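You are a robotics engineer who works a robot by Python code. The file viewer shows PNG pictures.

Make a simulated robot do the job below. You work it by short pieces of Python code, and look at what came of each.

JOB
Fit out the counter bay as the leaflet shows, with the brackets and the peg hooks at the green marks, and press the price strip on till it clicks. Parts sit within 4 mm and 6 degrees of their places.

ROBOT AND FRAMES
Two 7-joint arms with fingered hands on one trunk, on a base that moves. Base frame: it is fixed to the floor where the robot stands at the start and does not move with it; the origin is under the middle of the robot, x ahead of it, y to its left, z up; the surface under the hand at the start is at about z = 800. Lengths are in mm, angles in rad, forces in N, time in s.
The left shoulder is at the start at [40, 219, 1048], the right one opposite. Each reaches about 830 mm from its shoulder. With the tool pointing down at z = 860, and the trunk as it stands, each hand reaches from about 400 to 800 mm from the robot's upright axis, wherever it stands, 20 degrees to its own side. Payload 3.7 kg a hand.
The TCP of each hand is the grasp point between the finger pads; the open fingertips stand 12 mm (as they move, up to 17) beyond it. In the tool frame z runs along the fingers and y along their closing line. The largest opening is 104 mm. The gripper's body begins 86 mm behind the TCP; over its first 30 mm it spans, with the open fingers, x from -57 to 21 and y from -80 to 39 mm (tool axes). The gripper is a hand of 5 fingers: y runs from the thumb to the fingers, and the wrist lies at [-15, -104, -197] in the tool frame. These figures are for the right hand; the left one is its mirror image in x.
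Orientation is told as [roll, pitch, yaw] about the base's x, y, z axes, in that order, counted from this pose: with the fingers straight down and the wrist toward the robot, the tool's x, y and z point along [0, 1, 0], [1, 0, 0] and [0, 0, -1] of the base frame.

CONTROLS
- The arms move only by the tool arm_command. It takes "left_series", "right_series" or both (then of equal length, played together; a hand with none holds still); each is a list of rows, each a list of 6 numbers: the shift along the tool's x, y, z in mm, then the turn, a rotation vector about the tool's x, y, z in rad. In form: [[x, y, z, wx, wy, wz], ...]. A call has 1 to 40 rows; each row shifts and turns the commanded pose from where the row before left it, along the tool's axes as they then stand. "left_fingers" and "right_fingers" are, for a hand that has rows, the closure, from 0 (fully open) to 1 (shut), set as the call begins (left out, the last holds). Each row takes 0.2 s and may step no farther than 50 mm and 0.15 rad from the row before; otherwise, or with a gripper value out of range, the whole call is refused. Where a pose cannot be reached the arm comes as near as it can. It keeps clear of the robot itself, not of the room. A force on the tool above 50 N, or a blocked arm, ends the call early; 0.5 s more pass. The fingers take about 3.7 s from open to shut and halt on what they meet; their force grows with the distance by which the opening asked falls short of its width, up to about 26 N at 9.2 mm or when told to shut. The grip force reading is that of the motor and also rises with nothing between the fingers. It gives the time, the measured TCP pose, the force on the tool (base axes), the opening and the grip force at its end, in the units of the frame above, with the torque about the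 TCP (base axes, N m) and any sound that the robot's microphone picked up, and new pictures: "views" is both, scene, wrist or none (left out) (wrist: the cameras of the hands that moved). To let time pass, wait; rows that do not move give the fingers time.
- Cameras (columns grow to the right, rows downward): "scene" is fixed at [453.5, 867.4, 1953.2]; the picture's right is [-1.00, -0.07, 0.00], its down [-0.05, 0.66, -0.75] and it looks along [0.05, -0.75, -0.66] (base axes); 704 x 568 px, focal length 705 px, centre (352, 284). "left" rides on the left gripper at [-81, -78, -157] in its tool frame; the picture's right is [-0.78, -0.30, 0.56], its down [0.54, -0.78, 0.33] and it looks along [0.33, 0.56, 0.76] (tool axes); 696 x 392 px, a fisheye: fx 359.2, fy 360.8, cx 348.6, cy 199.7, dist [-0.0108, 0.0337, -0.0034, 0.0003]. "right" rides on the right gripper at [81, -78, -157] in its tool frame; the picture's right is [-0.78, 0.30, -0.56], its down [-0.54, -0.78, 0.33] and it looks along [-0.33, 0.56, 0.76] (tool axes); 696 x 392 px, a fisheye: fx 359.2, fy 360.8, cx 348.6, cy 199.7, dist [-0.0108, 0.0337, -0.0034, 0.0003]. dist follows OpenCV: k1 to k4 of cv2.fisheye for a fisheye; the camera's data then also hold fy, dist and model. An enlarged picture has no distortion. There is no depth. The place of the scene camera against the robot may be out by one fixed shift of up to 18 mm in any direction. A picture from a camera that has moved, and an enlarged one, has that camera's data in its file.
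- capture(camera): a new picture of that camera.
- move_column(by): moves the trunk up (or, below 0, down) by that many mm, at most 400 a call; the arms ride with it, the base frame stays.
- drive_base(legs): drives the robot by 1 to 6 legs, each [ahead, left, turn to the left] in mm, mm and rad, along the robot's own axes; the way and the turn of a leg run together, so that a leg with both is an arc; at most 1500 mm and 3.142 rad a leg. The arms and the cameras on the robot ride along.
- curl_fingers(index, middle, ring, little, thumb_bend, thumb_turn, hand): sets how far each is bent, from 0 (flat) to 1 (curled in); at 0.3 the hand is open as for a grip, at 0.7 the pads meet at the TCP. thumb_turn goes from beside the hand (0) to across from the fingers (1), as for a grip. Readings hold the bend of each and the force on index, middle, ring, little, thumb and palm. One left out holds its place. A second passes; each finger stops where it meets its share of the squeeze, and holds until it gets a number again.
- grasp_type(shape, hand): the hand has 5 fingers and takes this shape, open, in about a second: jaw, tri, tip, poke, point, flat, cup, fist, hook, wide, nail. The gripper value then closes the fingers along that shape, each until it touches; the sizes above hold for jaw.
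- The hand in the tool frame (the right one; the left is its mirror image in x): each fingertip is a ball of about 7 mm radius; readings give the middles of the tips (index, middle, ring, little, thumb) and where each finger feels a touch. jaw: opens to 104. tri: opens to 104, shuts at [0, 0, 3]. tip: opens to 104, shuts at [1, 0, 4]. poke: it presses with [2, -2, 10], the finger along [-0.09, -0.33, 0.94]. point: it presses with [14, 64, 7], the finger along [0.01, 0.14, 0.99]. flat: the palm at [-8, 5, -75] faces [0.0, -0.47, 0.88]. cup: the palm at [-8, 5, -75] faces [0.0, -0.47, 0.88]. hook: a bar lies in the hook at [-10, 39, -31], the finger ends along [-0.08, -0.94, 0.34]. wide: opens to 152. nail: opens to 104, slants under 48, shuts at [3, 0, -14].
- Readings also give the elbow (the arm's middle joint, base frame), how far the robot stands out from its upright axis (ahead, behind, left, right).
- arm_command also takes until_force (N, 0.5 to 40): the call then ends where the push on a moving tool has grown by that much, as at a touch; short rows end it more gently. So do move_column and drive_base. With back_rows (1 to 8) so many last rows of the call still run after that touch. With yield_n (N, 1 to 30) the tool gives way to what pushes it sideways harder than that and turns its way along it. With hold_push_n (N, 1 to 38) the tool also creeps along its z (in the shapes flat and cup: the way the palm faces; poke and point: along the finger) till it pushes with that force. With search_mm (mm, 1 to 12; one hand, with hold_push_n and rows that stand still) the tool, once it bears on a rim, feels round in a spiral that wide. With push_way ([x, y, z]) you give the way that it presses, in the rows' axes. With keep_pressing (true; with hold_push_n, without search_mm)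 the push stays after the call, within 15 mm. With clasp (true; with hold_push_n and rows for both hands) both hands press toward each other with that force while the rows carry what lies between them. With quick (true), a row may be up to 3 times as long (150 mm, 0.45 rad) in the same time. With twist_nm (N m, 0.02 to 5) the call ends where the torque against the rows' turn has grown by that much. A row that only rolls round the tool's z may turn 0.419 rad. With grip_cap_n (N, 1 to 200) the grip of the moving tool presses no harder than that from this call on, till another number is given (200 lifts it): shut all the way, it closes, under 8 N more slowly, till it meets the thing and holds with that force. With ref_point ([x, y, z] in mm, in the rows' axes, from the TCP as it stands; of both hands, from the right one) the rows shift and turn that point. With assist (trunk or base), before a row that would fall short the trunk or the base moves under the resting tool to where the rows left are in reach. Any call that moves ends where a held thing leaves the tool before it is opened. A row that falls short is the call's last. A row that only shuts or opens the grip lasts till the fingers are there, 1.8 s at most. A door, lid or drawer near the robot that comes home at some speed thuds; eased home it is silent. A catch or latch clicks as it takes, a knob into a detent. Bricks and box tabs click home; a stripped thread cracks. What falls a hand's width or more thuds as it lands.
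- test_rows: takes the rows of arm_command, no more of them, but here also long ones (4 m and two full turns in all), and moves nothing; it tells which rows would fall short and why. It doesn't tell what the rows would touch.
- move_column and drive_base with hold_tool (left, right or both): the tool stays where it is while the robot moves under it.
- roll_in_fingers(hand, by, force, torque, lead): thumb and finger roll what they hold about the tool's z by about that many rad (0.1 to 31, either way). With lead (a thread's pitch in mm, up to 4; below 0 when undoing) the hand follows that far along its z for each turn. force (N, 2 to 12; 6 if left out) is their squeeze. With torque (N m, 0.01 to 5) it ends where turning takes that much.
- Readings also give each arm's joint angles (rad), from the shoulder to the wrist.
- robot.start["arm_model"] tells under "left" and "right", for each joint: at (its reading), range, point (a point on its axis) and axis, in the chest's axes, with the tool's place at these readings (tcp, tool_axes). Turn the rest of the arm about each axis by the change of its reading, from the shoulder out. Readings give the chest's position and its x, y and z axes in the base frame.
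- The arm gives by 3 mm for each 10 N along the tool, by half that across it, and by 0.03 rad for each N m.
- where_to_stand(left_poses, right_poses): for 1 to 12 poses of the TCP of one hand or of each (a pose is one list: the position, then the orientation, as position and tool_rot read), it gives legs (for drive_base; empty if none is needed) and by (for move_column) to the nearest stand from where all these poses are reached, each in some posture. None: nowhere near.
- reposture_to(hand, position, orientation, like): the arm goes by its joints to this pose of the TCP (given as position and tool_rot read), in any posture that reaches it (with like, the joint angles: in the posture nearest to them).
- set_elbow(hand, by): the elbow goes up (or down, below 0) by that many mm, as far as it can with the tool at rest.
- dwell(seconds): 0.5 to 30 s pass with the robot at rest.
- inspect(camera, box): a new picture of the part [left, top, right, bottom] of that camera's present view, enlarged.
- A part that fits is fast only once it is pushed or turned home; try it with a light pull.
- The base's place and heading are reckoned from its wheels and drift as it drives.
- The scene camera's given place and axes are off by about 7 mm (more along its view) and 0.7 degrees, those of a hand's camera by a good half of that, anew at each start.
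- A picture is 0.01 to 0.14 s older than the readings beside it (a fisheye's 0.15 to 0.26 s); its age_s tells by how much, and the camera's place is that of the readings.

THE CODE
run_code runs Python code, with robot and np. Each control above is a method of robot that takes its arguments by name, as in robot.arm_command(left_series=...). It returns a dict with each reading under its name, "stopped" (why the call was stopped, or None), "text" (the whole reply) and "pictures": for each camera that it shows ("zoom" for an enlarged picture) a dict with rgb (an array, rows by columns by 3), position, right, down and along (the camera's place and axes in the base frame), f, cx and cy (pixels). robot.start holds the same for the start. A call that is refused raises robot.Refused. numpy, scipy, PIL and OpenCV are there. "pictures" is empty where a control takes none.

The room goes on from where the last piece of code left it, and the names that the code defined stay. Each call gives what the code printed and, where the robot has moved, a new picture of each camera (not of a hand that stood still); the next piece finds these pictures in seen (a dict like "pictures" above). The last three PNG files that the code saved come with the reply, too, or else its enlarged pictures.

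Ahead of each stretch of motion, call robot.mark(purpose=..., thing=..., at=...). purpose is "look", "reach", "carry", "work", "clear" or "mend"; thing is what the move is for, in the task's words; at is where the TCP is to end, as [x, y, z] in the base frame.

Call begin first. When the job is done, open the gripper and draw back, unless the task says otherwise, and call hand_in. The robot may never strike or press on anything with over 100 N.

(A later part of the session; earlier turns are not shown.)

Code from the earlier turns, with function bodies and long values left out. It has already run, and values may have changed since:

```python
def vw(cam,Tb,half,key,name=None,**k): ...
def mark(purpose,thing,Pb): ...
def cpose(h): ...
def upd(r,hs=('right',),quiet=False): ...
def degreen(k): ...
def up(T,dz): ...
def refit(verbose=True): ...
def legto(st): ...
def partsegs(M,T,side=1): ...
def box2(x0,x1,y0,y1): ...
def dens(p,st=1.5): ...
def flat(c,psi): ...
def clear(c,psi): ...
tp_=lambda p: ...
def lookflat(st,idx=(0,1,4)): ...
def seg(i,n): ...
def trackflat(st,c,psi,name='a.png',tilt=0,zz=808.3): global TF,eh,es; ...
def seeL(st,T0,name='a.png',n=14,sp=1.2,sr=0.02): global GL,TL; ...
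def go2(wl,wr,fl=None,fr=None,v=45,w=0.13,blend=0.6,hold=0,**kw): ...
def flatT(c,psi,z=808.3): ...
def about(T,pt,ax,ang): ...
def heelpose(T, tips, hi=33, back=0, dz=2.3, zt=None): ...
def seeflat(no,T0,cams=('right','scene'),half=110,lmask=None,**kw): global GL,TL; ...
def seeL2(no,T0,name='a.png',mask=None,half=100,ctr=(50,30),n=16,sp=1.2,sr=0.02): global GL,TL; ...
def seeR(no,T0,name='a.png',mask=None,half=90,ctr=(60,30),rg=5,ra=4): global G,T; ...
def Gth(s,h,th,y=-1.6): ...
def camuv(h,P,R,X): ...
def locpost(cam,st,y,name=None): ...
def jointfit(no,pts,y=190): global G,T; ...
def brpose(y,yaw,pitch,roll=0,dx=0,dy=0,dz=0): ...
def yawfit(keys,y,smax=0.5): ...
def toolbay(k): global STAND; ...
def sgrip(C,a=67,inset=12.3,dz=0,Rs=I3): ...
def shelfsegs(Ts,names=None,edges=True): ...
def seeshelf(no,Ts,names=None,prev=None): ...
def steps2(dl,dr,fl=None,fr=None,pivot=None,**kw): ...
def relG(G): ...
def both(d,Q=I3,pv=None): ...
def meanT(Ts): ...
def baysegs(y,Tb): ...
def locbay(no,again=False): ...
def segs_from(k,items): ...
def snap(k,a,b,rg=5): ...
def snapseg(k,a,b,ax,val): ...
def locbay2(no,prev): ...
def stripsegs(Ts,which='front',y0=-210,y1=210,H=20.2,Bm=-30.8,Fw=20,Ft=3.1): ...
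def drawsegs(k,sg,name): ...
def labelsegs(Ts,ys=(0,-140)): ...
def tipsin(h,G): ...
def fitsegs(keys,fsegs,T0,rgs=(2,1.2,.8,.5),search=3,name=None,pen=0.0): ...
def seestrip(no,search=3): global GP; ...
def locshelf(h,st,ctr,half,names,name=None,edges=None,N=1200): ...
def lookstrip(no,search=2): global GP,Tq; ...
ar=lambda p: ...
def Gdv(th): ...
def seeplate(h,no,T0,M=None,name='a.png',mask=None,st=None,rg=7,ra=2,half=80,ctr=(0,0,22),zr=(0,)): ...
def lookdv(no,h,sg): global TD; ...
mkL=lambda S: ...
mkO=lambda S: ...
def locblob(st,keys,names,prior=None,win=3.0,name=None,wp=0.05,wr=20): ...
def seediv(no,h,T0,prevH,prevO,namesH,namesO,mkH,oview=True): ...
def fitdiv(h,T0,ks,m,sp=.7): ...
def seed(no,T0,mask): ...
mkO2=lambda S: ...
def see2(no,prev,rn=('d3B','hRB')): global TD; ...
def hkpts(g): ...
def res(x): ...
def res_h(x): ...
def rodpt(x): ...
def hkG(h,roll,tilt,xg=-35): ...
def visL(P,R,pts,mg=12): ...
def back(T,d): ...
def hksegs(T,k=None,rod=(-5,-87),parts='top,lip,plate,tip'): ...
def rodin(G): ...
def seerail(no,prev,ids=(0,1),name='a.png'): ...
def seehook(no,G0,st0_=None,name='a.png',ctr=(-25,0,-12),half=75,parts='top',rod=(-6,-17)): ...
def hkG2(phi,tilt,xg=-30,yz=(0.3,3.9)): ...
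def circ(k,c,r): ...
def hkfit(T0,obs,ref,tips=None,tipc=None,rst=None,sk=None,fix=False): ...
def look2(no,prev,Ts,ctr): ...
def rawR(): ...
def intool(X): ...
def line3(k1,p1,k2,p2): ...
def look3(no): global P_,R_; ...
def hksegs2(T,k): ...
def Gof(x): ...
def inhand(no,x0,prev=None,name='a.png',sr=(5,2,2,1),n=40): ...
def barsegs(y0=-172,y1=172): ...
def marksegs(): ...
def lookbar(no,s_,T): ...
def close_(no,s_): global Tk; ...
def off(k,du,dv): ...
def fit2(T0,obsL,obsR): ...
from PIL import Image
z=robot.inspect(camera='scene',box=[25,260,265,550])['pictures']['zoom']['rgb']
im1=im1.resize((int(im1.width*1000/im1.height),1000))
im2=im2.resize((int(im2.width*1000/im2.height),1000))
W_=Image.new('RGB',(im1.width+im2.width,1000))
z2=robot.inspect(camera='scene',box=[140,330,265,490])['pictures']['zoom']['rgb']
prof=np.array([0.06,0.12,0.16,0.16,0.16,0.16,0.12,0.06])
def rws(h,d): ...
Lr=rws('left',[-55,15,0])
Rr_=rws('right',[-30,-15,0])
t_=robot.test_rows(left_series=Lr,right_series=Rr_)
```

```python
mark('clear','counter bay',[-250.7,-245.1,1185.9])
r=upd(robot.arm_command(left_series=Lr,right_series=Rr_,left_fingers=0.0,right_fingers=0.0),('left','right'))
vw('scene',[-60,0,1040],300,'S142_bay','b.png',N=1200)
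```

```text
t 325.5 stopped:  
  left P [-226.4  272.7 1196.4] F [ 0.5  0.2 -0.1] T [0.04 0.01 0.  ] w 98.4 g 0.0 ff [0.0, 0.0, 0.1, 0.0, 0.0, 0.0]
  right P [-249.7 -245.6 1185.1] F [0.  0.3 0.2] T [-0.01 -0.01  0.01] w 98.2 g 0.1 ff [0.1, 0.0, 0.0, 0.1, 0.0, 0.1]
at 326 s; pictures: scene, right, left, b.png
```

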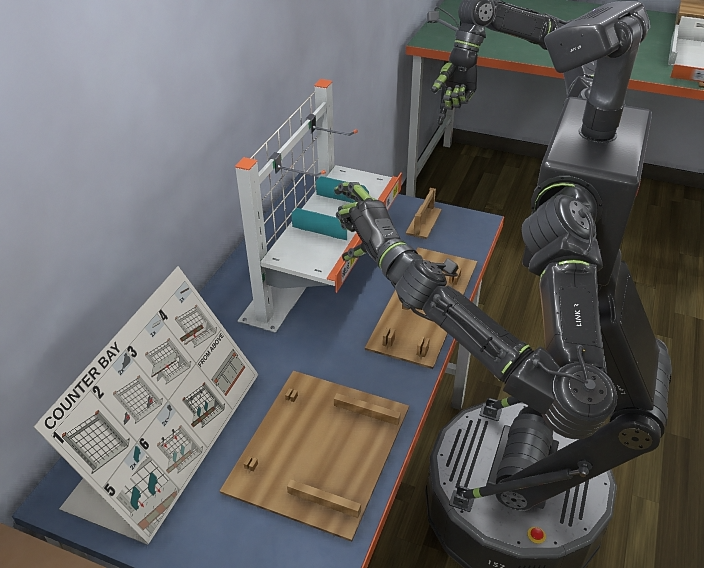

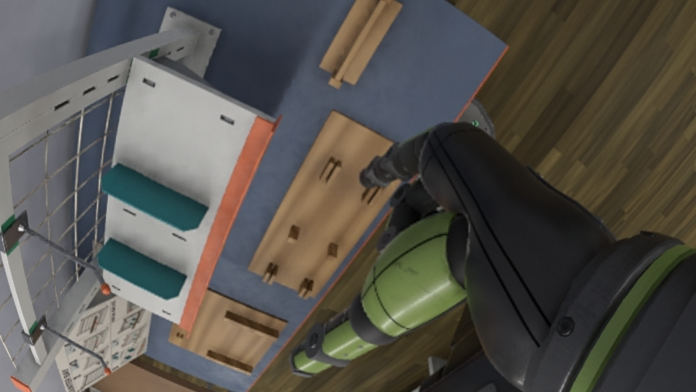

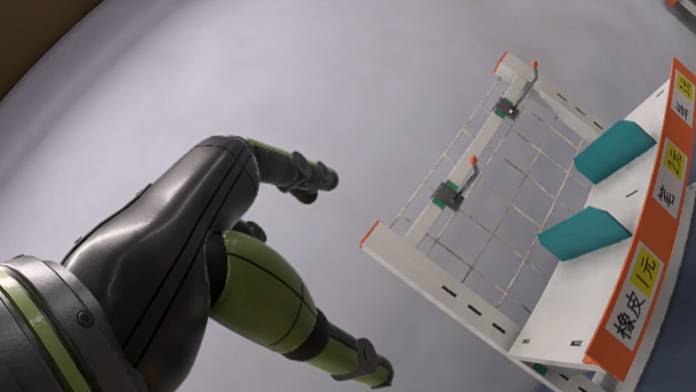

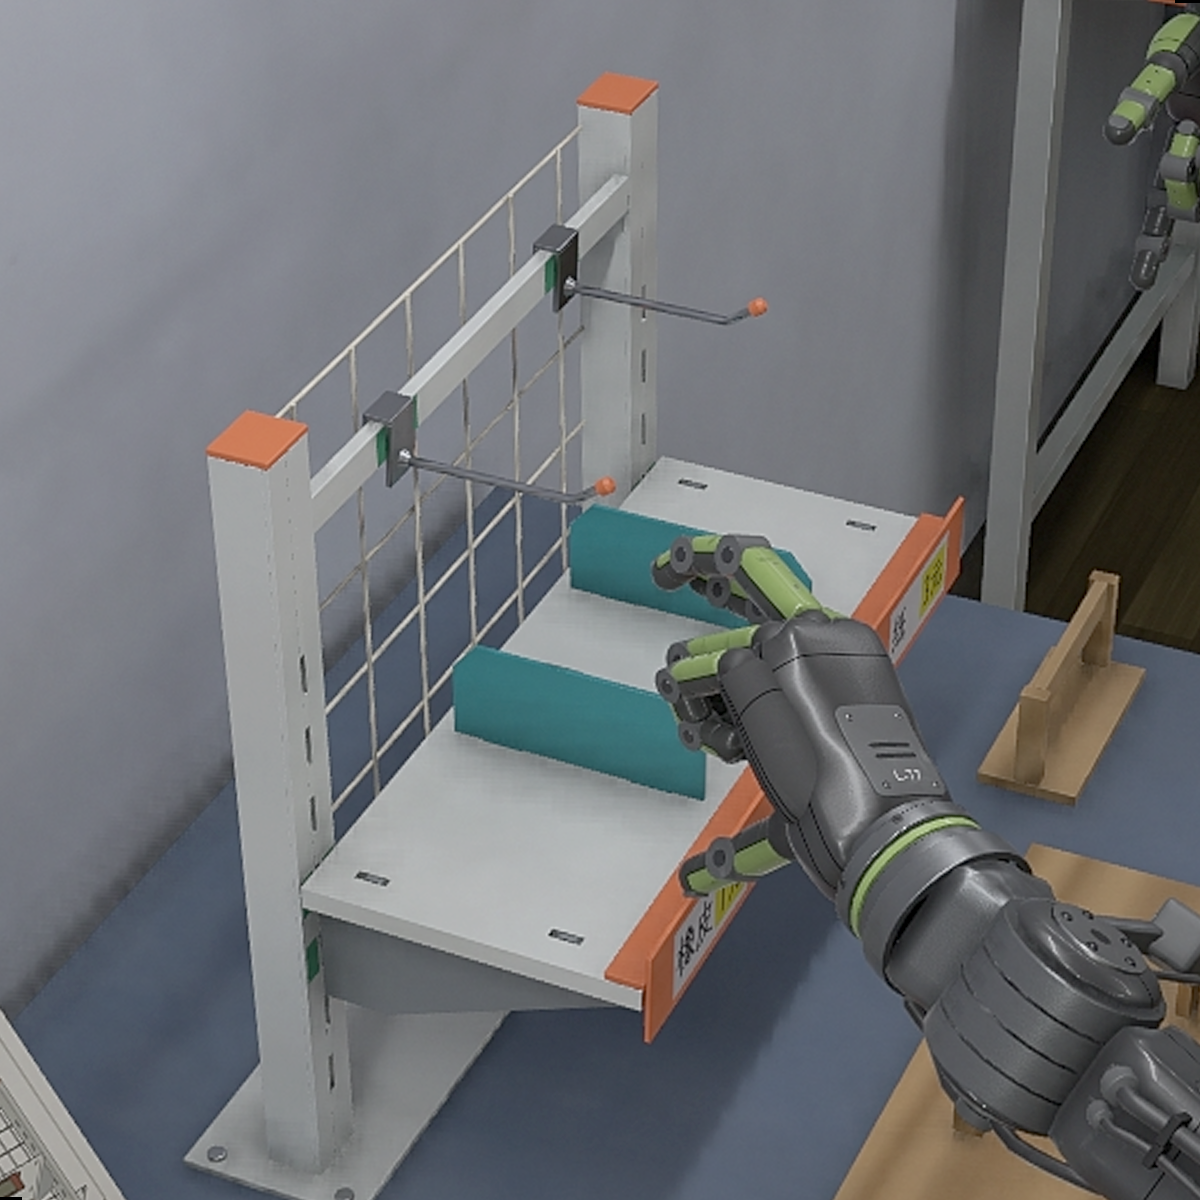

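Request:
hand_in()

```text
Handed in.
```

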